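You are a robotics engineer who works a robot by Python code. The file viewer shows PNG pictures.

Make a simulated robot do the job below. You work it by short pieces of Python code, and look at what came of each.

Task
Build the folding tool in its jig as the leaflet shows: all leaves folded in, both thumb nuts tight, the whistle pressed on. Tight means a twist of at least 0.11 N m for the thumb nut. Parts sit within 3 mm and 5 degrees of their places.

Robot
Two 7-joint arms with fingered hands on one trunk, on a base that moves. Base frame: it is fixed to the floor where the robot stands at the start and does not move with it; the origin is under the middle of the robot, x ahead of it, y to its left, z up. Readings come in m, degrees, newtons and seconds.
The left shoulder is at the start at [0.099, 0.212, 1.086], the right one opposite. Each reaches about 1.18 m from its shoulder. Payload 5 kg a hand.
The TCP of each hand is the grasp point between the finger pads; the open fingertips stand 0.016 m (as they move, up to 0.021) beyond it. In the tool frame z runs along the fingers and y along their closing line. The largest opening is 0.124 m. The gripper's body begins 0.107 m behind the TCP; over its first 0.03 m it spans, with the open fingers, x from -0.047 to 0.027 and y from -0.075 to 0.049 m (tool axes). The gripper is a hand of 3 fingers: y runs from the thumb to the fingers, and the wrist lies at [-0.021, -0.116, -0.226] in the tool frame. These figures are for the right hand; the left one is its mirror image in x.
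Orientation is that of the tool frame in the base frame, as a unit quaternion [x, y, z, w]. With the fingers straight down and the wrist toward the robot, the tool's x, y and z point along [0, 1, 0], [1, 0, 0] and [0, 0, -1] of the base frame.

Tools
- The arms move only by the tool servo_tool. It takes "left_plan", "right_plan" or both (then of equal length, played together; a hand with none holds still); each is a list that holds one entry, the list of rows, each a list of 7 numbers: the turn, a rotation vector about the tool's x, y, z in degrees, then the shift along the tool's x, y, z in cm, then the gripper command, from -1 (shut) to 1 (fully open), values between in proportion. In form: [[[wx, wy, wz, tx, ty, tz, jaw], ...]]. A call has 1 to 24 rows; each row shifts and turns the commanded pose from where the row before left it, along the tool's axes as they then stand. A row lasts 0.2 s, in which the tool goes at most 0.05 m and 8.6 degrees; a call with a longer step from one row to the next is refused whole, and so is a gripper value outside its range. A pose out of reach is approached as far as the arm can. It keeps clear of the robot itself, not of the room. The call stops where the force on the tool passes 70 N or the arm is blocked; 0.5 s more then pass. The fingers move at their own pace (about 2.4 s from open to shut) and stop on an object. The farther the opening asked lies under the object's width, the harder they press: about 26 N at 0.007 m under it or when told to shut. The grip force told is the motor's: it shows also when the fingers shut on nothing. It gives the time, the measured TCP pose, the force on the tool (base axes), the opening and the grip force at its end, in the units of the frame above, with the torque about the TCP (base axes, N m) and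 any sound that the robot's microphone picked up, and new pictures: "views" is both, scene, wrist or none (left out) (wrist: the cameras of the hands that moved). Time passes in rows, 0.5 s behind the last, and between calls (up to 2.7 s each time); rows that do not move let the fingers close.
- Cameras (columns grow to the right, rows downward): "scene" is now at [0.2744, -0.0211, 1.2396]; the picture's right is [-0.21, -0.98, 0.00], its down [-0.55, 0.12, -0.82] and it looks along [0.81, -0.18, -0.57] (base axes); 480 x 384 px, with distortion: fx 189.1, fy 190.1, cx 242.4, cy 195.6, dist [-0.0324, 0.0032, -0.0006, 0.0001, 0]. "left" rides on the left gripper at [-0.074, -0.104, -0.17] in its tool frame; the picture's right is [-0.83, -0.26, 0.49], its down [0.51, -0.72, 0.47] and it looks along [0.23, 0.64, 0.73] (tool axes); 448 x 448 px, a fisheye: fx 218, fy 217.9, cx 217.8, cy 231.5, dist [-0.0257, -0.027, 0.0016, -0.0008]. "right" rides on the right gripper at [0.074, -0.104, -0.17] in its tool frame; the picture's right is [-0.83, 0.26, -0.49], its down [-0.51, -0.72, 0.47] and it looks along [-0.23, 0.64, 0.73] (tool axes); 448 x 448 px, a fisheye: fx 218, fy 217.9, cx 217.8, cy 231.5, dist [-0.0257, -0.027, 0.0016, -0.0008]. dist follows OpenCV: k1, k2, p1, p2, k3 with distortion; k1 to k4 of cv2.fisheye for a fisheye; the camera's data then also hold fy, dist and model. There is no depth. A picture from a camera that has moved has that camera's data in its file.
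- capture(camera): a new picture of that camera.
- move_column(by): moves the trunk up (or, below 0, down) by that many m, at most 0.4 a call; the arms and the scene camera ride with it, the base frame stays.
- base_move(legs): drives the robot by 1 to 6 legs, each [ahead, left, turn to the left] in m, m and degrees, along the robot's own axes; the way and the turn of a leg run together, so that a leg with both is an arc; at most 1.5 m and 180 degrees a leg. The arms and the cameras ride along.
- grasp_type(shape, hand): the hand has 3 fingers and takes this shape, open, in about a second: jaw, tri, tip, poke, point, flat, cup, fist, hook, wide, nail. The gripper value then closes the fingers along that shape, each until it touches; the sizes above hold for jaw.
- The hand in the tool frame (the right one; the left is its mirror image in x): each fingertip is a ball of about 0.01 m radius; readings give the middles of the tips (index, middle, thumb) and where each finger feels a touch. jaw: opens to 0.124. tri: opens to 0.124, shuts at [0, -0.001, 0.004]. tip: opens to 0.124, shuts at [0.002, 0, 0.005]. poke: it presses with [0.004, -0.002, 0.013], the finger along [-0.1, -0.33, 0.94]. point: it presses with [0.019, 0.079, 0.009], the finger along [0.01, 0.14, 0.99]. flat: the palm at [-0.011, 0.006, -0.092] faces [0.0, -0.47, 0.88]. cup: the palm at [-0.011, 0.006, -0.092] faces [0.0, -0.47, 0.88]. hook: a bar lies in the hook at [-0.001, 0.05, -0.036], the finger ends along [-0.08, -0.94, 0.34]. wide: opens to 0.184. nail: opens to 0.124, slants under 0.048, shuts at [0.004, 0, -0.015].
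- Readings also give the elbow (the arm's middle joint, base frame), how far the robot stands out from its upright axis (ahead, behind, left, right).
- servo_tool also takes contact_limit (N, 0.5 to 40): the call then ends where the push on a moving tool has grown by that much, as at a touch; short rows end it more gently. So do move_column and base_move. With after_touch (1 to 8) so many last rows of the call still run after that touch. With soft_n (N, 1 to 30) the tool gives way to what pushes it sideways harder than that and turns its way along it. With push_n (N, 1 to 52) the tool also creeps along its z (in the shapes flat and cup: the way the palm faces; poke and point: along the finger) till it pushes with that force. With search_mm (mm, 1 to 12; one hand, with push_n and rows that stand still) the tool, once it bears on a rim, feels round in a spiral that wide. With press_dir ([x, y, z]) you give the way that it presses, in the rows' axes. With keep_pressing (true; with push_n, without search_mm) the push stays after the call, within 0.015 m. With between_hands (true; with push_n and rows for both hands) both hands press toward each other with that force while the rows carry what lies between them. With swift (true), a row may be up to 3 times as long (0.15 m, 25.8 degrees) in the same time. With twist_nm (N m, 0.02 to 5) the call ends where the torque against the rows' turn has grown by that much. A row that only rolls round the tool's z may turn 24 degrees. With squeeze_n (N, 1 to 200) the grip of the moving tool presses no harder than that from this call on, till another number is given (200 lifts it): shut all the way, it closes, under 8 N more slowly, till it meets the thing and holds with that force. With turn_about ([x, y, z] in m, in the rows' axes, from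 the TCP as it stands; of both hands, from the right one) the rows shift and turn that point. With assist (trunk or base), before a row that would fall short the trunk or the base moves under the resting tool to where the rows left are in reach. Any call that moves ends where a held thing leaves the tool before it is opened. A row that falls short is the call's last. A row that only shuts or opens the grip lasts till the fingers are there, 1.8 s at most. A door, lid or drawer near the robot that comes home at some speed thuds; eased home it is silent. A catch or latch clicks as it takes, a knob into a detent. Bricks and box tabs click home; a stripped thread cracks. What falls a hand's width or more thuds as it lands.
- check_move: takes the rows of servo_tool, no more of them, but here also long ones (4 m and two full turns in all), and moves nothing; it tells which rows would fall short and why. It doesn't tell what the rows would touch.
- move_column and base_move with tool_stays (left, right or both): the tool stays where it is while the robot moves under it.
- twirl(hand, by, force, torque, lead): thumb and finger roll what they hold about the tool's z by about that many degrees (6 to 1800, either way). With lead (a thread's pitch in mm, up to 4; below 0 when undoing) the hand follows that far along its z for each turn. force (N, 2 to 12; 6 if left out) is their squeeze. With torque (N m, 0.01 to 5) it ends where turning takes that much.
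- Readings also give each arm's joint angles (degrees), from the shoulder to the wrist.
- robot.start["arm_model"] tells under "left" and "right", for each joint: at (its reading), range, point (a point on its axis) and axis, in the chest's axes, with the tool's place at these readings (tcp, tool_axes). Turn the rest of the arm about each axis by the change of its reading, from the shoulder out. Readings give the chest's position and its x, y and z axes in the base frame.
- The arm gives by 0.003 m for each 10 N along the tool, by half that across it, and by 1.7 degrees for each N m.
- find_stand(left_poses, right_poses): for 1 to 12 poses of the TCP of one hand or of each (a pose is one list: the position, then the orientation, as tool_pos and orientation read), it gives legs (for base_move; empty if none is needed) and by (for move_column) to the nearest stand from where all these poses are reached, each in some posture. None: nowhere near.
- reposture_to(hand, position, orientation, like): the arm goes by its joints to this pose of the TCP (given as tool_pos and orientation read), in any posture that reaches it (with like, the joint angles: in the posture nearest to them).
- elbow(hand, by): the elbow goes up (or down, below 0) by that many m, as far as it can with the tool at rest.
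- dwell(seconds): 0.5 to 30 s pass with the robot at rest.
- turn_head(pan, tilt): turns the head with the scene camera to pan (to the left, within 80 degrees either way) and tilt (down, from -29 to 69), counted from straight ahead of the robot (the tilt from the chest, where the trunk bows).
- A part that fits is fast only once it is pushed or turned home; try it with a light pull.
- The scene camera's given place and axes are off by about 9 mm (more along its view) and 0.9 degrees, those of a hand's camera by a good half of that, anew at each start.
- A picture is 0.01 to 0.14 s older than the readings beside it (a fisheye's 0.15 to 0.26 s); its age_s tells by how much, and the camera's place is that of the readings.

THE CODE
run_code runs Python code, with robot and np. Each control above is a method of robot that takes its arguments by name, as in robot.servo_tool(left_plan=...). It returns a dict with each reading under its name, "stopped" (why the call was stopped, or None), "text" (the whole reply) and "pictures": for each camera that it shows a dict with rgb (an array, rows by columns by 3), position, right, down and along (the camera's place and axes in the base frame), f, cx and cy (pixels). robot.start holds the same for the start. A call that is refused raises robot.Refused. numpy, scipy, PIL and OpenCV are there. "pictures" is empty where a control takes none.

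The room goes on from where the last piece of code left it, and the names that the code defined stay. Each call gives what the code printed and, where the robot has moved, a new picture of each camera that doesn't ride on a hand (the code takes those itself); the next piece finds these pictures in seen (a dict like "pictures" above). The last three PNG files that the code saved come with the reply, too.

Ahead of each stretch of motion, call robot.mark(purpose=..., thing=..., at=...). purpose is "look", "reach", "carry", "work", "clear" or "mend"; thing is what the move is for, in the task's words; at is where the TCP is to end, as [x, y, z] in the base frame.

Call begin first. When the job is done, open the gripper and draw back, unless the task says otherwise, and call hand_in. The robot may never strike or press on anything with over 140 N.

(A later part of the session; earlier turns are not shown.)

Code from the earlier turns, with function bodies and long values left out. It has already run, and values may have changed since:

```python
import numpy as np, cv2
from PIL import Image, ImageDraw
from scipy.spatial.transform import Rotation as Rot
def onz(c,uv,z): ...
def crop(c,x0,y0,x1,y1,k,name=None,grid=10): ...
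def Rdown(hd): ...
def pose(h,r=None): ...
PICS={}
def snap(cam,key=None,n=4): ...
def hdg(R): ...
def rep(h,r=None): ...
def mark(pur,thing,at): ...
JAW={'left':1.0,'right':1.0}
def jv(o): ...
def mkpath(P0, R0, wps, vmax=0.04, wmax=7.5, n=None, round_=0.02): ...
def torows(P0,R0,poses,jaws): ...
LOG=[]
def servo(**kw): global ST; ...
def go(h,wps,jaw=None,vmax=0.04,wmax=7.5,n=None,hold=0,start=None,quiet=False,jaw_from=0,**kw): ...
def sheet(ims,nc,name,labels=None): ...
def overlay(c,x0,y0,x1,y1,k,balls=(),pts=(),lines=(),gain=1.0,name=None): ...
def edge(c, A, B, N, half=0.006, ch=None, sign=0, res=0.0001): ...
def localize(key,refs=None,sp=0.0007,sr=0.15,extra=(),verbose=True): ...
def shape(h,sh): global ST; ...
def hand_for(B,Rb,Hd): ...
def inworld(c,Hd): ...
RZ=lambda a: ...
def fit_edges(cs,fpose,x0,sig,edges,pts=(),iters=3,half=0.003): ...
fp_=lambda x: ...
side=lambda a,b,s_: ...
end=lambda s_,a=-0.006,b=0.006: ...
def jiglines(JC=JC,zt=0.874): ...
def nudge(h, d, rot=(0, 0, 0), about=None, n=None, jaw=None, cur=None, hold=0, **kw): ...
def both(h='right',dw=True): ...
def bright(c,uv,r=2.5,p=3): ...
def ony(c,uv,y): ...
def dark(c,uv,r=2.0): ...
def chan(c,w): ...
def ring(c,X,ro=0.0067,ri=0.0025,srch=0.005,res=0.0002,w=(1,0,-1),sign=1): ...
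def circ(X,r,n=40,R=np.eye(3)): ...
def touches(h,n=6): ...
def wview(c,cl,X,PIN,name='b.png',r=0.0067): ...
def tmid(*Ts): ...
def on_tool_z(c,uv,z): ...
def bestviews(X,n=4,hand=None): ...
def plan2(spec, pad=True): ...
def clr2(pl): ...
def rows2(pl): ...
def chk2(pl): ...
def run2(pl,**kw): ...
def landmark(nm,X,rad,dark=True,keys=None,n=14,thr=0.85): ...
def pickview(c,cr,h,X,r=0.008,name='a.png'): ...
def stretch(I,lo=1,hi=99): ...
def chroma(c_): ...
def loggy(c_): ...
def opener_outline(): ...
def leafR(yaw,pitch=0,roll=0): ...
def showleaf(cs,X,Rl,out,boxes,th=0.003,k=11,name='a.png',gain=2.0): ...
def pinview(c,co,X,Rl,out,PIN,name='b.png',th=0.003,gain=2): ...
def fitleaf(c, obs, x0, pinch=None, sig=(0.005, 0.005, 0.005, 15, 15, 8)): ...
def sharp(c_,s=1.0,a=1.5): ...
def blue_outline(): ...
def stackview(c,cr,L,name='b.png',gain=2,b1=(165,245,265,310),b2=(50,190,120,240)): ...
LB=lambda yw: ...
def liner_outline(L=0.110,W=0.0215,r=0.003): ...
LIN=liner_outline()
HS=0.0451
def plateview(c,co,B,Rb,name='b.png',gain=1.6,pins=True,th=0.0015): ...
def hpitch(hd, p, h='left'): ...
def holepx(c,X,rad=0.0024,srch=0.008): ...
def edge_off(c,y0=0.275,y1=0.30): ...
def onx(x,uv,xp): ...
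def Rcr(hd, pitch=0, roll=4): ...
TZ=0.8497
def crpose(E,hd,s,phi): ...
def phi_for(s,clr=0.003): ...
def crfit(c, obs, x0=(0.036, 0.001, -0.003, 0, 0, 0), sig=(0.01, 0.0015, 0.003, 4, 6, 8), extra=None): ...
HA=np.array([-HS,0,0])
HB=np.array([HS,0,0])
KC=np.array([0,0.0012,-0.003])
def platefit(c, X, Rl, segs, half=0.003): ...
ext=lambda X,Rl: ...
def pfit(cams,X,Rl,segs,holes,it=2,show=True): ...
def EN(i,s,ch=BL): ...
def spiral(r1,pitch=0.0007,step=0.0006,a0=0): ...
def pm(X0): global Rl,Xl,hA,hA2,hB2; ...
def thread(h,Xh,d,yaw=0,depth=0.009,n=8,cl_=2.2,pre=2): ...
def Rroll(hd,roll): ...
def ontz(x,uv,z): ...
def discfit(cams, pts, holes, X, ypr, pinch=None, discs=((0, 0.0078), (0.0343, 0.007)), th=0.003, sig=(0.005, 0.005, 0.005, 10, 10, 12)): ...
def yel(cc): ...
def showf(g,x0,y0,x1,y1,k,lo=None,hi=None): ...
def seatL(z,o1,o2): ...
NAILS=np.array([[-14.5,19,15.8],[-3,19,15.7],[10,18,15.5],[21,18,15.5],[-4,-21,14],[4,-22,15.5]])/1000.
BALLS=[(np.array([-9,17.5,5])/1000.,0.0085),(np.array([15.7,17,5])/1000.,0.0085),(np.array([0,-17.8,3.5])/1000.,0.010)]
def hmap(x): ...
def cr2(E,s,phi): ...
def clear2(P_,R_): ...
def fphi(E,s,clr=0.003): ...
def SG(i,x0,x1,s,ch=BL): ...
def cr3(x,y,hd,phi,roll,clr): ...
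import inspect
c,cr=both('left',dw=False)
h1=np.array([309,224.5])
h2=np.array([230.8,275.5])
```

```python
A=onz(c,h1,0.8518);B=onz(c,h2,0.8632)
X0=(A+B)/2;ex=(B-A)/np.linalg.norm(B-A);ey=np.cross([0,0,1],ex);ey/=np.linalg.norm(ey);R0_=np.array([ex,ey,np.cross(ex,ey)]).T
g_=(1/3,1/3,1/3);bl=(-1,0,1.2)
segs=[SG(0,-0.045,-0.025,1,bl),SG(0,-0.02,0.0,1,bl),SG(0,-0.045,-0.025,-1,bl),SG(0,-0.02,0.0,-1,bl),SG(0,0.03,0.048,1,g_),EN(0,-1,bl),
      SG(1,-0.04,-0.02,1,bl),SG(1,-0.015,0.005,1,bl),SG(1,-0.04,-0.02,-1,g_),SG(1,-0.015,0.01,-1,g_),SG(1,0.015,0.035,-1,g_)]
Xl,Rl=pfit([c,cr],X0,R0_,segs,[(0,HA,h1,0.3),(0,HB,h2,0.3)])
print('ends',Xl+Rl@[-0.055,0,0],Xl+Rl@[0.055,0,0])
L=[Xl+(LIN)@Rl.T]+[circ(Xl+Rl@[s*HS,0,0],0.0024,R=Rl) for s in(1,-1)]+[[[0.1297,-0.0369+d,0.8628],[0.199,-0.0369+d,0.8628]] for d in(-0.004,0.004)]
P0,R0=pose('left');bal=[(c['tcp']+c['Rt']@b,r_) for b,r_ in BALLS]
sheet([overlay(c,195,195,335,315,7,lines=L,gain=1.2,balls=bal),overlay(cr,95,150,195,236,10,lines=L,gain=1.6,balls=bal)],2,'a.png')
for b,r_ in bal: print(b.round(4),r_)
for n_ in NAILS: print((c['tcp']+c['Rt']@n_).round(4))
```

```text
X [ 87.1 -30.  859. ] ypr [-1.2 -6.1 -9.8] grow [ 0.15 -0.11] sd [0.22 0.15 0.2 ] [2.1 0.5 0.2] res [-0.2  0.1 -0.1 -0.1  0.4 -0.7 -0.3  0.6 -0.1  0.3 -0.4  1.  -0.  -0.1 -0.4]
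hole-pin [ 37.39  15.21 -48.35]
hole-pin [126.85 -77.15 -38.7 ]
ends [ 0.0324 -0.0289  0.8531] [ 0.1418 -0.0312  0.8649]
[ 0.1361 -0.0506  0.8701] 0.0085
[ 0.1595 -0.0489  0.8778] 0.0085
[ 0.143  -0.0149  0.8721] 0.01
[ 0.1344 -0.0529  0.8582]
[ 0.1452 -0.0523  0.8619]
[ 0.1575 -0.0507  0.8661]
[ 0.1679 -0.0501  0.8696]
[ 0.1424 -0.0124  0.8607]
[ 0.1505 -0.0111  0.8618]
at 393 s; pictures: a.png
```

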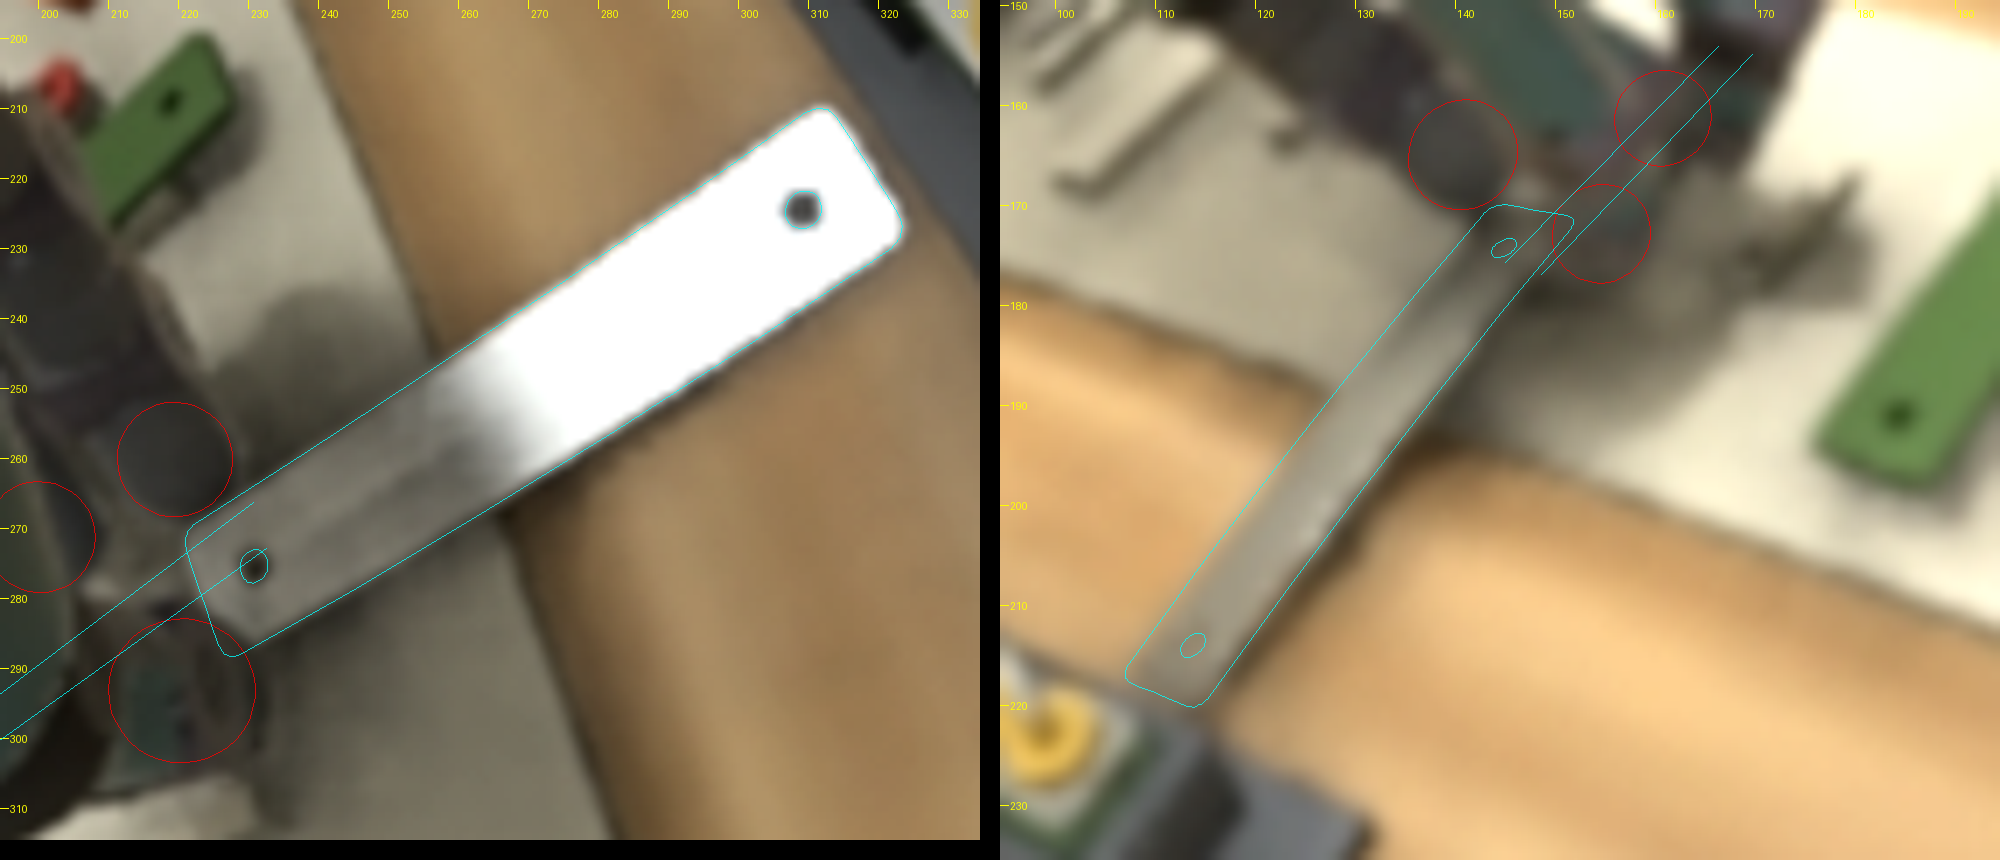

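```python
for i,(kw,r) in enumerate(LOG):
    hs=[h for h in('left','right') if h+'_plan' in kw]
    if i<55: continue
    for h in hs:
        P_,R_=pose(h,r)
        ex={k:v for k,v in kw.items() if not k.endswith('_plan')}
        print(i,h[0],r['t'],r[h+'_shape'],'P',(P_*1000).round(1),'hd %.0f'%hdg(R_),'lean %.0f'%np.degrees(np.arccos(-R_[2,2])),'o',r[h+'_opening'],'g',r[h+'_gripper_force'],'tip',(np.array(r[h+'_fingertips'])[::2]*1000).round(1).tolist(),ex,(r['stopped'] or '')[18:50])
```

```text
0352 g 0.1 tip [[-4.6, 27.1, -15.8], [-2.9, -27.5, -16.1]] {} 
119 l 261.9 jaw P [-121.9  227.4  848.2] hd -93 lean 0 o 0.0383 g 0.4 tip [[-7.9, 26.7, 4.8], [0.2, -32.3, 4.1]] {'contact_limit': 2.5} 
120 l 262.8 jaw P [-121.6  227.1  847.1] hd -93 lean 0 o 0.0362 g 0.1 tip [[-8.8, 26.2, 5.3], [0.3, -29.3, 2.9]] {} 
121 l 264.5 jaw P [-121.6  227.1  847.1] hd -93 lean 0 o 0.0077 g 7.1 tip [[-9.4, 9.5, 3.9], [0.5, -16.3, 2.9]] {'squeeze_n': 7} 
122 l 267.0 jaw P [-121.8  221.9  844.5] hd -93 lean 4 o 0.0131 g 0.2 tip [[-9.3, 18.0, 5.6], [0.0, -17.8, 3.9]] {} 
123 l 270.8 jaw P [ -1.3 216.2 872.5] hd -89 lean 19 o 0.0131 g 0.0 tip [[-9.3, 18.0, 5.6], [0.0, -17.8, 3.9]] {} 
124 l 273.8 jaw P [ 47.2 212.4 878. ] hd -86 lean 34 o 0.0131 g 0.0 tip [[-9.3, 18.0, 5.6], [0.0, -17.8, 3.9]] {} 
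125 l 276.6 jaw P [ 35.6 194.8 904.4] hd -80 lean 4 o 0.0131 g 0.0 tip [[-9.3, 18.0, 5.6], [0.0, -17.8, 3.9]] {} 
126 l 280.7 jaw P [  3.1  -0.2 906.3] hd 2 lean 4 o 0.0131 g 0.0 tip [[-9.3, 18.0, 5.6], [0.0, -17.8, 3.9]] {} 
127 l 283.3 jaw P [  2.6   0.4 892.6] hd 2 lean 4 o 0.0131 g 0.0 tip [[-9.3, 18.0, 5.6], [0.0, -17.8, 3.9]] {'contact_limit': 2.5} 
128 l 287.3 jaw P [  2.1  -1.4 901.1] hd 2 lean 4 o 0.0131 g 0.2 tip [[-9.3, 18.0, 5.6], [0.0, -17.8, 3.9]] {} 
129 l 288.9 jaw P [  2.8  -1.1 900.5] hd 1 lean 7 o 0.0131 g 0.1 tip [[-9.3, 18.0, 5.6], [0.0, -17.8, 3.9]] {} 
130 l 291.7 jaw P [  1.5  -0.8 898.2] hd 2 lean 4 o 0.0131 g 0.0 tip [[-9.3, 18.0, 5.6], [0.0, -17.8, 3.9]] {} 
131 l 294.4 jaw P [  4.2  -0.8 889.5] hd 2 lean 4 o 0.0132 g 0.1 tip [[-9.3, 18.0, 5.6], [0.0, -17.8, 3.9]] {'contact_limit': 2.5} 
132 l 295.7 jaw P [  4.8   0.4 890.3] hd 2 lean 4 o 0.0298 g 0.1 tip [[-9.5, 25.2, 5.4], [-0.2, -25.6, 4.2]] {} 
133 l 298.6 jaw P [105.8 232.  920.6] hd 12 lean 0 o 0.0303 g 0.0 tip [[-9.5, 25.2, 5.4], [-0.2, -25.6, 4.2]] {} 
134 l 301.6 nail P [148.3 279.6 864.5] hd 15 lean 0 o 0.0486 g 0.0 tip [[-2.9, 32.9, -15.0], [-2.9, -35.2, -14.1]] {} 
135 l 303.4 nail P [151.6 276.9 851.9] hd 15 lean 0 o 0.0478 g 0.2 tip [[-2.9, 32.9, -15.0], [-3.2, -34.5, -15.6]] {'contact_limit': 2.5} 
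136 l 304.4 nail P [152.2 278.8 850.2] hd 15 lean 0 o 0.048 g 0.1 tip [[-2.9, 32.9, -15.0], [-3.2, -34.5, -15.6]] {'push_n': 3} 
137 l 305.5 nail P [152.3 278.8 850.6] hd 15 lean 0 o 0.0405 g 5.1 tip [[-3.9, 29.8, -14.9], [-2.8, -31.8, -15.8]] {'push_n': 3, 'squeeze_n': 5} 
138 l 308.2 nail P [ 11.8 194.7 848.5] hd 8 lean 0 o 0.0401 g 4.8 tip [[-4.3, 29.2, -14.2], [-2.8, -31.8, -15.8]] {} 
139 l 309.5 nail P [ 11.8 195.7 846.5] hd 8 lean 0 o 0.0401 g 5.3 tip [[-4.3, 29.2, -14.2], [-2.8, -31.8, -15.8]] {'contact_limit': 2.0} left hand): the force on the too
140 l 310.6 nail P [ 11.7 195.7 846.5] hd 8 lean 0 o 0.0483 g 0.1 tip [[-2.4, 33.7, -15.7], [-3.7, -34.9, -16.6]] {} 
141 l 314.5 nail P [ -9.  387.3 925. ] hd -6 lean 27 o 0.0132 g 0.2 tip [[-4.9, 16.8, -14.6], [-2.8, -16.9, -15.7]] {} 
141 r 314.5 nail P [ 13.7 194.7 855.5] hd 91 lean 0 o 0.0126 g 0.0 tip [[4.9, 17.4, -13.4], [2.3, -17.6, -16.0]] {} 
142 r 316.2 nail P [ 13.9 192.7 847.4] hd 91 lean 0 o 0.0126 g 0.0 tip [[4.9, 17.4, -13.4], [2.3, -17.6, -16.0]] {'contact_limit': 2.5} 
143 r 317.1 nail P [ 13.9 193.4 845.1] hd 91 lean 0 o 0.0129 g 0.0 tip [[4.7, 15.0, -15.4], [2.3, -17.6, -16.0]] {'push_n': 3} 
144 r 317.8 nail P [ 13.7 193.  846.3] hd 91 lean 0 o 0.0034 g 3.9 tip [[6.2, 10.9, -13.6], [2.3, -12.6, -16.4]] {'push_n': 3, 'squeeze_n': 5} 
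145 l 321.8 nail P [ -6.4 232.  911.6] hd -7 lean 27 o 0.0132 g 0.0 tip [[-4.9, 16.8, -14.6], [-2.8, -16.9, -15.7]] {} 
145 r 321.8 nail P [  7.7  26.3 900.7] hd -3 lean 0 o 0.0033 g 4.8 tip [[6.2, 10.9, -13.6], [3.2, -13.6, -16.2]] {} 
146 r 324.7 nail P [  5.1  27.1 891.9] hd -6 lean 0 o 0.0033 g 5.0 tip [[6.2, 10.9, -13.6], [3.2, -13.6, -16.2]] {'contact_limit': 2.2} 
147 r 326.5 nail P [  4.6  27.  887.5] hd -6 lean 0 o 0.0033 g 4.9 tip [[6.2, 10.9, -13.6], [3.2, -13.6, -16.2]] {'contact_limit': 2.2} 
148 r 328.9 nail P [  4.   27.9 877.1] hd -6 lean 0 o 0.0028 g 4.7 tip [[5.8, 11.0, -14.9], [3.2, -13.6, -16.2]] {'contact_limit': 2.2} 
149 r 330.8 nail P [  4.1  28.  876.8] hd -6 lean 0 o 0.013 g 0.1 tip [[5.1, 16.5, -13.3], [1.7, -18.0, -16.1]] {} 
150 l 334.6 nail P [169.1  -2.  868.5] hd -90 lean 3 o 0.0132 g 0.1 tip [[-4.9, 16.8, -14.6], [-2.8, -16.9, -15.7]] {} 
150 r 334.6 nail P [  -0.  -229.7  910.1] hd 8 lean 27 o 0.013 g 0.1 tip [[5.1, 16.5, -13.3], [3.5, -16.8, -16.6]] {} 
151 l 336.6 nail P [166.7  -1.5 857.8] hd -90 lean 3 o 0.0132 g 0.2 tip [[-4.9, 16.8, -14.6], [-2.8, -16.9, -15.7]] {'contact_limit': 2.5} 
152 l 337.9 nail P [166.6  -1.1 858. ] hd -90 lean 3 o 0.0016 g 7.3 tip [[-6.2, 10.4, -14.3], [-3.1, -12.8, -17.0]] {'squeeze_n': 7.5} 
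153 l 341.6 nail P [  7.1 -26.7 902.6] hd 0 lean 3 o 0.0001 g 7.9 tip [[-7.0, 8.0, -14.0], [-3.1, -9.2, -16.9]] {} 
154 l 344.4 nail P [ 10.1 198.7 851. ] hd -0 lean 0 o 0.0001 g 3.9 tip [[-7.0, 8.0, -14.0], [-3.2, -10.3, -16.7]] {'squeeze_n': 4} 
155 l 345.7 nail P [  9.8 198.2 851.1] hd 0 lean 0 o 0.0148 g 0.0 tip [[-4.4, 18.4, -13.8], [-3.4, -18.6, -17.0]] {} 
156 l 347.0 nail P [ 10.7 198.4 846.5] hd 0 lean 0 o 0.015 g 0.1 tip [[-4.4, 18.4, -13.8], [-3.4, -18.6, -17.0]] {'contact_limit': 2.5} 
157 l 348.1 nail P [  9.2 198.2 845.8] hd 0 lean 0 o 0.0153 g 0.0 tip [[-4.4, 18.4, -13.8], [-3.4, -18.6, -17.0]] {'push_n': 3} 
158 l 349.6 nail P [  9.3 198.6 844.9] hd 0 lean 0 o 0.0033 g 4.9 tip [[-6.8, 10.6, -15.0], [-2.9, -13.6, -17.1]] {'push_n': 3, 'squeeze_n': 5} 
159 l 350.6 nail P [ 10.  197.4 861.2] hd 0 lean 0 o 0.0021 g 5.4 tip [[-5.3, 10.4, -15.4], [-2.9, -13.8, -16.7]] {} 
160 l 353.3 nail P [  4.9 -25.2 901.7] hd -2 lean 0 o 0.0021 g 5.1 tip [[-5.3, 10.4, -15.4], [-2.9, -13.8, -16.7]] {} 
161 l 356.1 nail P [  6.4 -27.6 889.5] hd 2 lean 0 o 0.0023 g 5.1 tip [[-5.3, 10.4, -15.4], [-2.9, -13.8, -16.7]] {'contact_limit': 2.2} 
162 l 358.4 nail P [  4.8 -27.  883.9] hd 2 lean 0 o 0.002 g 5.1 tip [[-5.3, 10.4, -15.4], [-2.9, -13.8, -16.7]] {'contact_limit': 2.2} left hand): the force on the too
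163 l 360.8 nail P [  4.9 -26.7 883.6] hd 2 lean 0 o 0.0024 g 4.8 tip [[-7.2, 10.1, -15.0], [-2.9, -13.8, -16.7]] {'push_n': 2} 
164 l 363.2 nail P [  4.9 -27.4 883.9] hd 2 lean 0 o 0.009 g 0.1 tip [[-5.4, 15.2, -13.3], [-4.1, -16.1, -16.2]] {} 
165 l 365.3 nail P [  4.4 -41.  899.6] hd 2 lean 0 o 0.0054 g 0.1 tip [[-6.1, 11.2, -15.6], [-2.7, -12.6, -16.7]] {} 
166 l 368.4 nail P [  5.5 -40.9 880.8] hd 2 lean 0 o 0.0045 g 0.1 tip [[-6.9, 12.6, -14.3], [-2.6, -12.6, -15.9]] {'contact_limit': 2.5} 
167 l 369.7 nail P [  5.5 -40.8 880.8] hd 2 lean 0 o 0.0117 g 0.1 tip [[-5.4, 17.0, -14.2], [-3.5, -17.5, -17.1]] {} 
168 l 373.3 nail P [183.4 -36.  914.9] hd -90 lean 0 o 0.0117 g 0.1 tip [[-5.4, 17.0, -14.2], [-3.5, -17.5, -17.1]] {} 
169 l 376.5 jaw P [202.3 -36.6 885.4] hd -90 lean 0 o 0.0241 g 0.0 tip [[-8.5, 21.9, 5.3], [-0.3, -24.2, 3.5]] {} 
170 l 378.6 jaw P [197.8 -34.5 871.9] hd -90 lean 0 o 0.0242 g 0.0 tip [[-8.5, 21.9, 5.3], [0.2, -23.7, 4.4]] {'contact_limit': 1.8} 
171 l 379.5 jaw P [199.  -37.2 870.9] hd -90 lean 0 o 0.0242 g 0.0 tip [[-8.5, 21.9, 5.3], [0.2, -23.7, 4.4]] {} 
172 l 380.6 jaw P [198.9 -37.4 870.5] hd -90 lean 0 o 0.0181 g 1.4 tip [[-8.5, 18.0, 5.0], [-0.3, -19.6, 3.4]] {'squeeze_n': 1.5} 
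173 l 383.0 jaw P [161. -37. 872.] hd -90 lean 0 o 0.0174 g 1.6 tip [[-8.5, 18.0, 5.0], [-0.3, -19.6, 3.4]] {} 
174 l 385.7 jaw P [156.3 -36.9 871.7] hd -90 lean 0 o 0.0235 g 0.1 tip [[-8.3, 20.5, 5.0], [0.3, -23.3, 4.3]] {} 
175 l 386.7 jaw P [158.6 -36.3 872.6] hd -90 lean 0 o 0.0245 g 0.1 tip [[-8.5, 22.2, 4.3], [0.3, -23.3, 4.3]] {} 
176 l 387.4 jaw P [158.5 -36.3 872.7] hd -90 lean 0 o 0.0164 g 1.5 tip [[-7.4, 18.2, 5.4], [0.4, -20.1, 3.7]] {'squeeze_n': 1.5} 
177 l 390.4 jaw P [114.8 -34.2 875.8] hd -91 lean 20 o 0.0144 g 1.4 tip [[-7.9, 16.7, 4.6], [-0.4, -16.4, 3.3]] {} 
178 l 392.3 jaw P [140.4 -30.9 876.7] hd -88 lean 19 o 0.0116 g 0.0 tip [[-7.9, 16.7, 4.6], [-0.2, -17.9, 3.9]] {} left hand): the held thing left
at 393 s; pictures: none, as the robot has not moved
```

```python
for i,(kw,r) in enumerate(LOG):
    hs=[h for h in('left','right') if h+'_plan' in kw]
    if i<84 or i>119: continue
    for h in hs:
        P_,R_=pose(h,r)
        ex={k:v for k,v in kw.items() if not k.endswith('_plan')}
        print(i,h[0],r['t'],r[h+'_shape'],'P',(P_*1000).round(1),'hd %.0f'%hdg(R_),'ln %.0f'%np.degrees(np.arccos(-R_[2,2])),'o',r[h+'_opening'],'g',r[h+'_gripper_force'],(np.array(r[h+'_fingertips'])[::2]*1000).round(1).tolist(),ex,(r['stopped'] or '')[28:50])
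```

```text
84 l 195.2 nail P [  6.8 -28.7 899.4] hd 2 ln 1 o 0.0037 g 7.7 [[-6.1, 11.3, -15.0], [-2.8, -14.2, -16.7]] {} 
85 l 197.6 nail P [  5.3 -26.5 892.3] hd 2 ln 1 o 0.0028 g 7.7 [[-5.5, 12.0, -14.2], [-3.5, -12.9, -16.4]] {'contact_limit': 2.2} 
86 l 200.4 nail P [  5.3 -27.3 872.5] hd 2 ln 1 o 0.0028 g 8.0 [[-5.5, 12.0, -14.2], [-3.5, -12.9, -16.4]] {'contact_limit': 2.2} 
87 l 202.2 nail P [  5.4 -27.3 872.7] hd 2 ln 1 o 0.0125 g 0.0 [[-6.2, 16.5, -14.4], [-3.9, -18.1, -16.1]] {} 
88 l 204.7 nail P [  7.7   7.4 871.3] hd 2 ln 1 o 0.0126 g 0.0 [[-6.2, 16.5, -14.4], [-3.9, -18.1, -16.1]] {'contact_limit': 2.5} 
89 l 206.1 nail P [ 11.8   7.4 871. ] hd 2 ln 1 o 0.0126 g 0.1 [[-6.2, 16.5, -14.4], [-3.9, -18.1, -16.1]] {} 
90 l 207.5 nail P [  5.4   7.5 870.7] hd 2 ln 1 o 0.0128 g 0.0 [[-6.2, 16.5, -14.4], [-3.9, -18.1, -16.1]] {} 
91 l 211.7 nail P [162.9 224.7 870.2] hd -90 ln 0 o 0.0215 g 0.0 [[-4.5, 21.9, -13.4], [-3.1, -23.4, -16.6]] {} 
92 l 213.5 nail P [162.7 221.9 856.8] hd -90 ln 0 o 0.0215 g 0.1 [[-4.5, 21.9, -13.4], [-3.1, -23.4, -16.6]] {'contact_limit': 2.5} 
93 l 214.8 nail P [162.8 221.9 857.3] hd -90 ln 0 o 0.011 g 5.3 [[-4.7, 14.9, -13.7], [-3.4, -18.1, -16.7]] {'squeeze_n': 6} 
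94 l 215.8 nail P [162.6 224.1 872.2] hd -90 ln 0 o 0.0106 g 4.9 [[-4.7, 14.9, -13.7], [-2.3, -18.9, -15.8]] {} 
95 l 217.6 nail P [145.7 199.8 906.1] hd -81 ln 0 o 0.0 g 1.4 [[-5.9, 7.0, -13.5], [-3.6, -10.9, -16.4]] {'squeeze_n': 8} : the held thing left 
96 l 219.8 nail P [107.9 199.  858.8] hd -88 ln 0 o 0.0225 g 0.1 [[-5.0, 22.9, -15.8], [-2.6, -23.0, -16.1]] {} 
97 l 221.3 nail P [110.5 199.6 853.5] hd -88 ln 0 o 0.0225 g 0.2 [[-5.0, 22.9, -15.8], [-2.6, -23.0, -16.1]] {} 
98 l 222.3 nail P [109.6 200.3 849.8] hd -88 ln 0 o 0.023 g 0.1 [[-5.1, 21.3, -14.4], [-2.6, -23.0, -16.1]] {'push_n': 3} 
99 l 223.0 nail P [108.7 199.9 851.2] hd -88 ln 0 o 0.0138 g 4.4 [[-6.0, 17.5, -14.2], [-2.9, -18.3, -16.4]] {'push_n': 3, 'squeeze_n': 4} 
100 l 225.8 nail P [ 23.8 197.6 845.5] hd -88 ln 0 o 0.0137 g 4.5 [[-4.8, 16.0, -14.3], [-2.6, -18.5, -16.7]] {} 
101 l 227.8 nail P [ 23.8 197.6 845.3] hd -88 ln 0 o 0.0228 g 0.1 [[-4.4, 21.2, -14.7], [-3.1, -21.6, -16.4]] {} 
102 l 229.9 nail P [ 66.7 196.8 847. ] hd -89 ln 3 o 0.0231 g 0.0 [[-4.4, 21.2, -14.7], [-3.1, -21.6, -16.4]] {'contact_limit': 2.5} 
103 l 231.7 nail P [ 66.2 197.1 847.1] hd -89 ln 3 o 0.0115 g 3.2 [[-5.1, 15.0, -14.5], [-3.2, -18.1, -16.2]] {'squeeze_n': 3.5} 
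104 l 233.0 nail P [ 65.9 198.9 857.2] hd -89 ln 3 o 0.0 g 0.0 [[-6.9, 8.1, -14.0], [-2.6, -11.6, -17.0]] {} : the held thing left 
105 l 235.1 nail P [ 62.5 198.3 853.7] hd -88 ln 20 o 0.0232 g 0.1 [[-5.4, 22.1, -13.8], [-3.0, -23.5, -15.7]] {} 
106 l 236.5 nail P [ 63.3 199.2 846.8] hd -88 ln 20 o 0.0232 g 0.0 [[-5.4, 22.1, -13.8], [-3.0, -23.5, -15.7]] {'contact_limit': 2.5} 
107 l 237.8 nail P [ 63.3 199.  846.8] hd -88 ln 20 o 0.0094 g 4.6 [[-5.6, 13.9, -13.7], [-3.1, -18.7, -16.4]] {'squeeze_n': 4.5} 
108 l 239.5 nail P [ 63.3 199.8 856. ] hd -88 ln 20 o 0.0093 g 3.7 [[-5.2, 13.8, -12.7], [-3.1, -18.7, -16.4]] {} 
109 l 243.7 nail P [ 60.1 199.5 862.9] hd -88 ln 20 o 0.0001 g 0.1 [[-7.1, 7.6, -13.8], [-3.0, -12.4, -16.8]] {} : the held thing left 
110 l 245.7 nail P [ 20.2 188.7 853.9] hd -87 ln 0 o 0.0251 g 0.0 [[-4.2, 21.1, -14.9], [-3.3, -22.7, -15.9]] {} 
111 l 247.3 nail P [ 20.9 190.2 847.7] hd -87 ln 0 o 0.0251 g 0.1 [[-4.2, 21.1, -14.9], [-3.3, -22.7, -15.9]] {} 
112 l 248.3 nail P [ 21.4 187.8 844.8] hd -87 ln 0 o 0.0248 g 0.0 [[-4.2, 21.1, -14.9], [-3.3, -22.7, -15.9]] {'push_n': 3} 
113 l 249.6 nail P [ 21.2 187.6 844.4] hd -87 ln 0 o 0.0132 g 4.5 [[-5.7, 14.9, -15.2], [-3.3, -18.6, -16.9]] {'push_n': 3, 'squeeze_n': 4} 
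114 l 253.3 nail P [-119.5  217.   845.3] hd -89 ln 0 o 0.0126 g 3.9 [[-5.7, 14.9, -15.2], [-2.2, -17.9, -17.1]] {} 
115 l 254.8 nail P [-124.   221.4  846. ] hd -94 ln 0 o 0.0126 g 3.8 [[-5.7, 14.9, -15.2], [-2.2, -17.9, -17.1]] {} 
116 l 256.0 nail P [-123.9  222.5  844.1] hd -94 ln 0 o 0.0126 g 4.1 [[-5.7, 14.9, -15.2], [-2.2, -17.9, -17.1]] {} 
117 l 257.5 nail P [-123.8  222.4  844.1] hd -94 ln 0 o 0.0352 g 0.1 [[-4.6, 27.1, -15.8], [-2.4, -29.0, -15.8]] {} 
118 l 258.7 nail P [-120.5  222.7  876.2] hd -90 ln 0 o 0.0352 g 0.1 [[-4.6, 27.1, -15.8], [-2.9, -27.5, -16.1]] {} 
119 l 261.9 jaw P [-121.9  227.4  848.2] hd -93 ln 0 o 0.0383 g 0.4 [[-7.9, 26.7, 4.8], [0.2, -32.3, 4.1]] {'contact_limit': 2.5}
at 393 s; pictures: none, as the robot has not moved
```

```python
Ph=np.array([0.1235,-0.031,0.897]);Rh=Rdown(-90)
mark('mend','second steel liner',Ph)
P0,R0=pose('left')
r=go('left',[(P0+[0,0,0.008],R0),(Ph,Rh)],jaw=jv(0.04),n=5,squeeze_n=4)
shape('left','nail')
c,cr=both('left')
sheet([crop(np.clip(c['rgb']*1.2,0,255).astype(np.uint8),170,190,330,320,6),crop(np.clip(cr['rgb']*1.6,0,255).astype(np.uint8),95,150,195,236,9)],2,'a.png')
```

```text
left t 394.3 P [ 0.1242 -0.031   0.8986] hd -90.4 z [ 0.002 -0.002 -1.   ] F [ 0.  -0.1 -0.1] M [ 0.007 -0.019  0.02 ] open 0.0378 g 0.0 q [88.7, 23.8, -55.7, 83.5, 84.5, -78.0, -42.3] stop None
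   err mm [ 0.7 -0.   1.6] deg [-0.09 -0.13 -0.4 ] rows 5
nail 0.1153 [[0.0003, 0.0683, 0.0041], [0.0128, -0.0042, -0.053], [0.0007, -0.0711, 0.0033]]
touch None tips [[0.0006, 0.069, 0.0029], [0.0002, -0.0728, 0.0016]] open 0.1159 meanF [-0.3 -0.3  0. ]
L147 leaf pts 3 rms 0.07 {'jsL': [-0.1, 0.0]} d [ 1.09 -0.37 -0.28] [-0.02 -0.04 -0.13] tcp [ 0.1247 -0.032   0.8976]
R147 leaf pts 7 rms 0.37 {'jsR': [-0.1, -0.1]} d [-0.02  0.42  0.1 ] [-0.12  0.03 -0.05] tcp [-0.0007 -0.2305  0.9101]
at 396 s; pictures: scene, a.png
```

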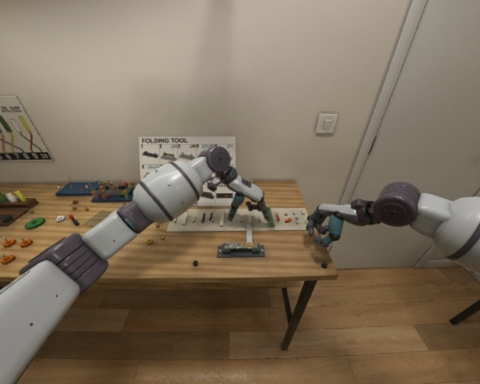

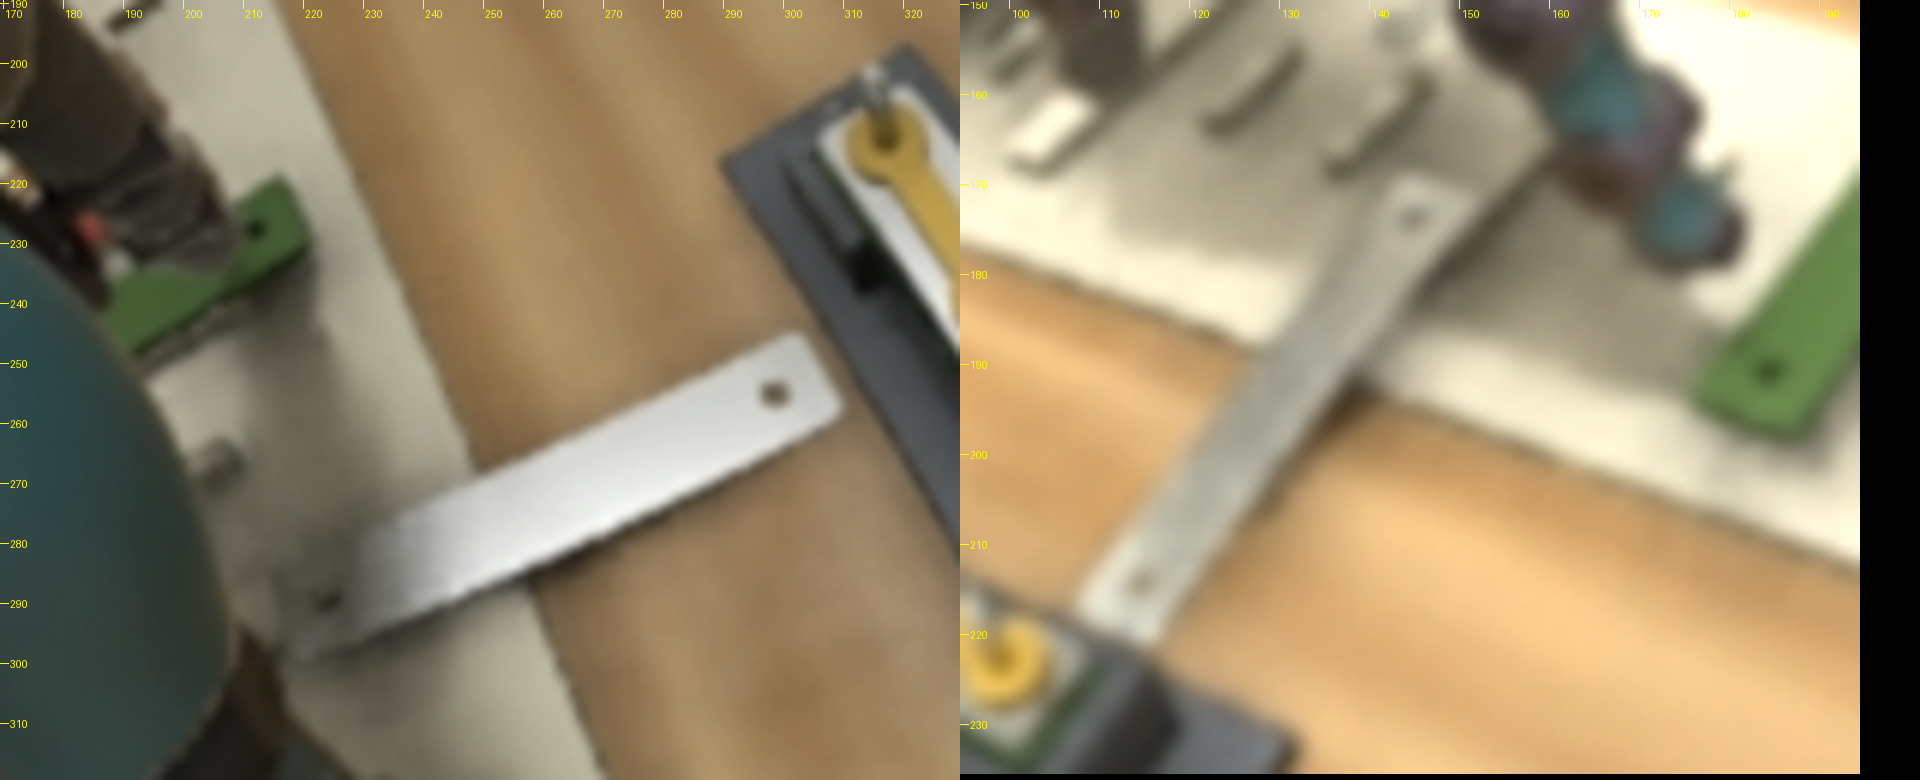

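```python
segs=[SG(0,-0.045,-0.025,1,bl),SG(0,-0.02,0.0,1,bl),SG(0,-0.045,-0.025,-1,bl),SG(0,-0.02,0.0,-1,bl),SG(0,0.015,0.03,1,g_),EN(0,-1,bl),
      SG(1,-0.04,-0.02,1,bl),SG(1,-0.015,0.005,1,bl),SG(1,-0.04,-0.02,-1,g_),SG(1,-0.015,0.01,-1,g_),SG(1,0.015,0.035,-1,g_)]
Xl,Rl=pfit([c,cr],Xl,Rl@Rot.from_euler('x',9,degrees=True).as_matrix(),segs,[(0,HA,np.array([298.6,254.8]),0.3),(0,HB,np.array([224,289.4]),0.6),(1,HA,np.array([114.7,214.2]),0.3),(1,HB,np.array([144.6,173.6]),0.3)])
print('ends',Xl+Rl@[-0.055,0,0],Xl+Rl@[0.055,0,0],'at s=33',Xl+Rl@[0.033,0,0])
L=[Xl+(LIN)@Rl.T]+[circ(Xl+Rl@[s*HS,0,0],0.0024,R=Rl) for s in(1,-1)]+[[[0.1297,-0.0369+d,0.8628],[0.199,-0.0369+d,0.8628]] for d in(-0.004,0.004)]
sheet([overlay(c,190,220,330,320,7,lines=L,gain=1.2),overlay(cr,95,150,195,236,10,lines=L,gain=1.6)],2,'a.png')
for k in ['L139','L140','L141','R139','R140','R141']: print(k,k in PICS, PICS[k]['tcp'] if k in PICS else None)
```

```text
X [ 86.8 -30.4 858.9] ypr [-1.  -7.9  1.7] grow [ 0.04 -0.35] sd [0.27 0.16 0.29] [3.  0.6 0.3] res [-0.3 -0.5 -0.5 -0.4  0.8 -0.9  0.2  1.3 -0.6  0.3  0.4  0.2  1.1 -0.1 -0.3 -1.3  2.   0.5  1.2]
hole-pin [ 37.23  14.65 -49.81]
hole-pin [126.36 -77.42 -37.41]
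ends [ 0.0323 -0.0295  0.8513] [ 0.1413 -0.0314  0.8664] at s=33 [ 0.1195 -0.031   0.8634]
L139 True [ 0.1978 -0.0346  0.8721]
L140 True [ 0.1989 -0.0374  0.8706]
L141 True [ 0.1611 -0.0368  0.8721]
R139 True [-0.0001 -0.2298  0.9105]
R140 True [-0.0003 -0.2299  0.9106]
R141 True [-0.0002 -0.2299  0.9106]
at 396 s; pictures: a.png
```

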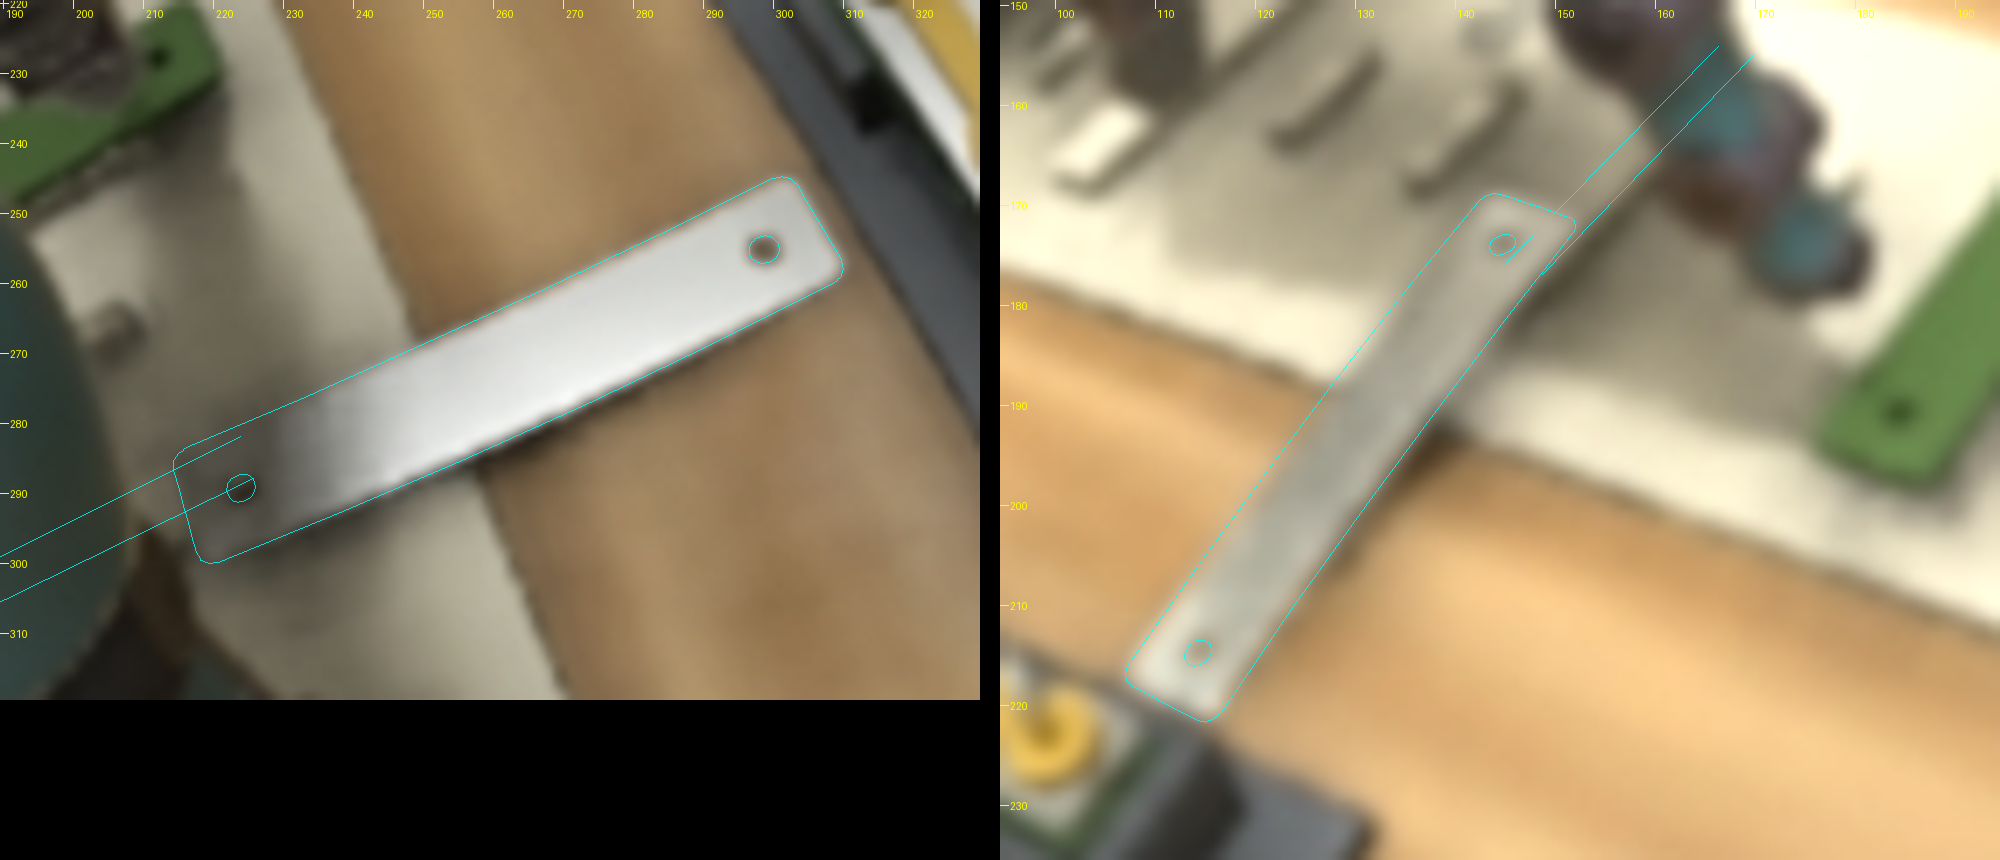

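```python
Pp=np.array([0.1225,-0.0332,0.8562]);Rh=Rdown(-90)
mark('mend','second steel liner',Pp)
P0,R0=pose('left')
ps=mkpath(P0,R0,[(np.array([0.123,-0.033,0.881]),Rh)],n=8)+mkpath(np.array([0.123,-0.033,0.881]),Rh,[(Pp,Rh)],n=6)
JAW['left']=jv(0.031)
r=servo(left_plan=[torows(P0,R0,ps,[JAW['left']]*len(ps))],contact_limit=2.5);rep('left')
c,cr=both('left')
L=[Xl+(LIN)@Rl.T]+[[[0.1297,-0.0369+d,0.8628],[0.199,-0.0369+d,0.8628]] for d in(-0.004,0.004)]
sheet([overlay(c,190,210,330,310,7,lines=ll,gain=1.4) for ll in (L,[])]+[overlay(cr,110,150,180,200,14,lines=ll,gain=1.8) for ll in(L,[])],2,'a.png')
```

```text
left t 399.3 P [ 0.1222 -0.0345  0.854 ] hd -89.7 z [ 0.002 -0.002 -1.   ] F [ 0.2  0.5 -0.1] M [0.006 0.013 0.01 ] open 0.0316 g 0.1 q [86.0, 23.4, -56.3, 82.2, 82.7, -75.6, -43.9] stop None
touch None tips [[-0.0037, 0.0261, -0.0148], [-0.0026, -0.0257, -0.0167]] open 0.0316 meanF [-0.1 -0.2  0.5]
L148 leaf pts 0 rms None {'jsL': [-0.0, 0.1]} d [ 2.06  0.52 -0.31] [-0.03 -0.03 -0.17] tcp [ 0.1238 -0.0341  0.8543]
R148 leaf pts 13 rms 0.12 {'jsR': [-0.1, -0.1]} d [0.2  0.52 0.08] [-0.04  0.06 -0.02] tcp [-0.0005 -0.2305  0.9101]
at 400 s; pictures: scene, a.png
```

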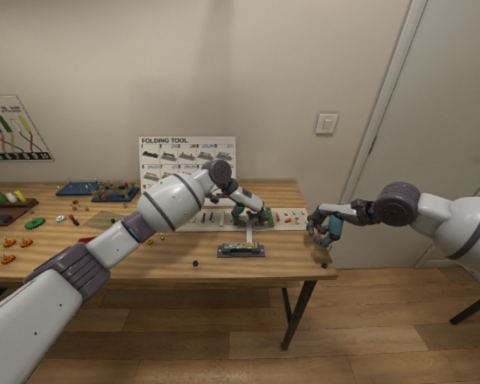

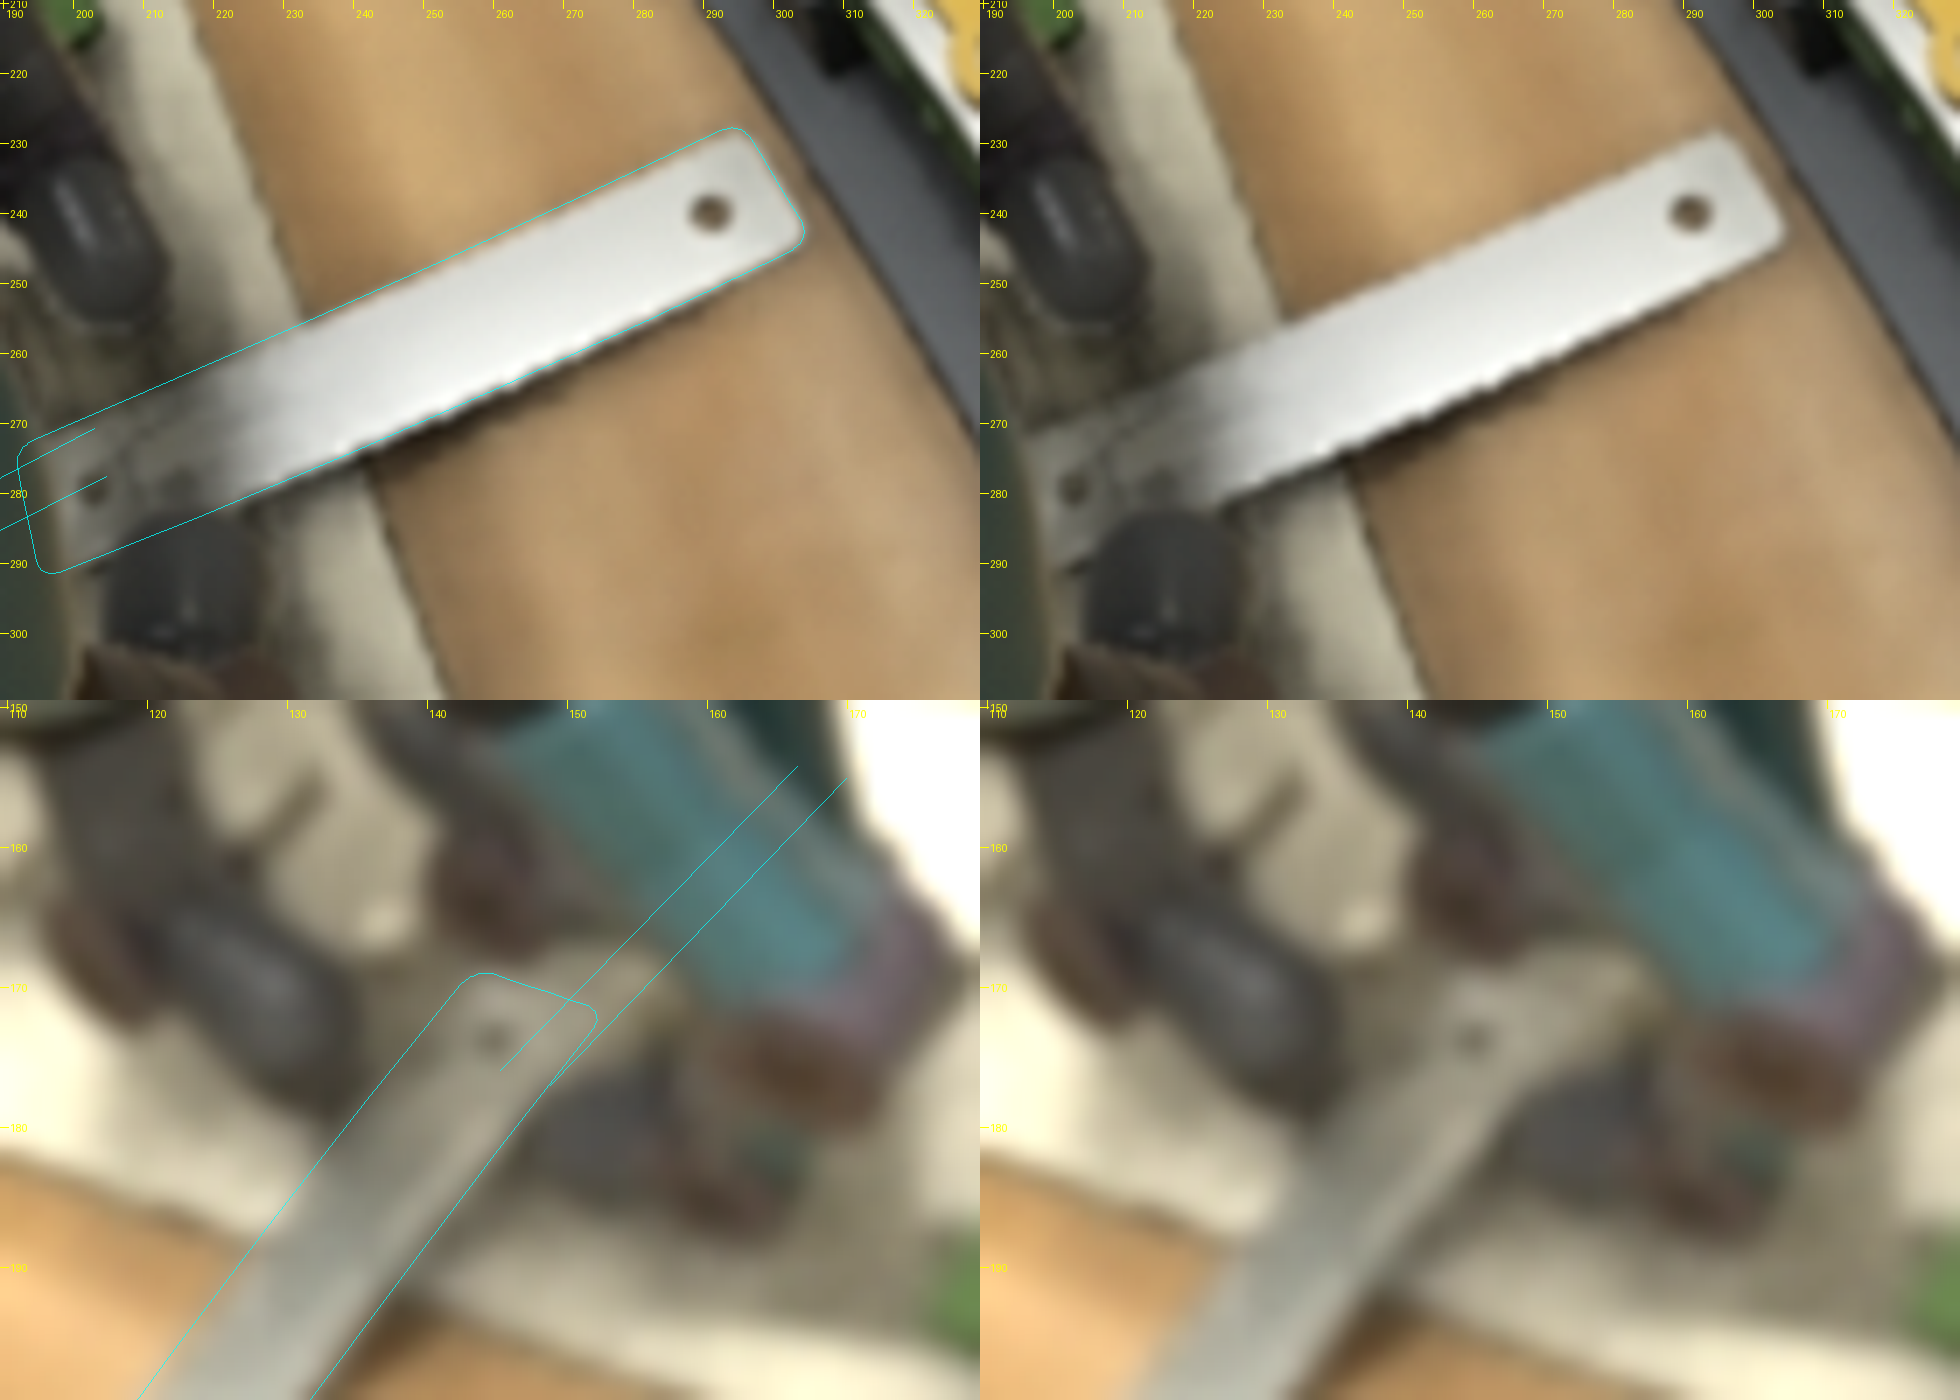

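```python
P0,R0=pose('left')
Pq=np.array([0.1215,-0.0345,0.8564])
ps=[(Pq,Rh)]*2
rows=torows(P0,R0,ps,[JAW['left']]*2)+[[0,0,0,0,0,0,-1.0]]
JAW['left']=-1
r=servo(left_plan=[rows],squeeze_n=4);rep('left')
c,cr=both('left')
sheet([overlay(c,190,210,330,310,7,lines=ll,gain=1.4) for ll in (L,[])]+[overlay(cr,110,150,180,200,14,lines=ll,gain=1.8) for ll in(L,[])],2,'a.png')
```

```text
left t 401.9 P [ 0.1221 -0.0339  0.8567] hd -89.6 z [ 0.002 -0.002 -1.   ] F [1.  0.6 1.1] M [-0.015 -0.017  0.06 ] open 0.0118 g 3.8 q [86.1, 23.5, -56.2, 82.5, 82.7, -75.7, -43.7] stop None
touch [[0.0009, 0.0076, -0.0057], None, [0.0023, -0.0114, -0.006]] tips [[-0.0048, 0.0149, -0.0141], [-0.0036, -0.02, -0.0156]] open 0.0117 meanF [-0.   0.3  0.7]
L149 leaf pts 0 rms None {'jsL': [-0.0, 0.1]} d [ 1.61  0.45 -0.27] [-0.02 -0.03 -0.15] tcp [ 0.1233 -0.0341  0.857 ]
R149 leaf pts 13 rms 0.12 {'jsR': [-0.1, -0.1]} d [0.18 0.42 0.05] [-0.04  0.06 -0.03] tcp [-0.0006 -0.2305  0.9101]
at 402 s; pictures: scene, a.png
```

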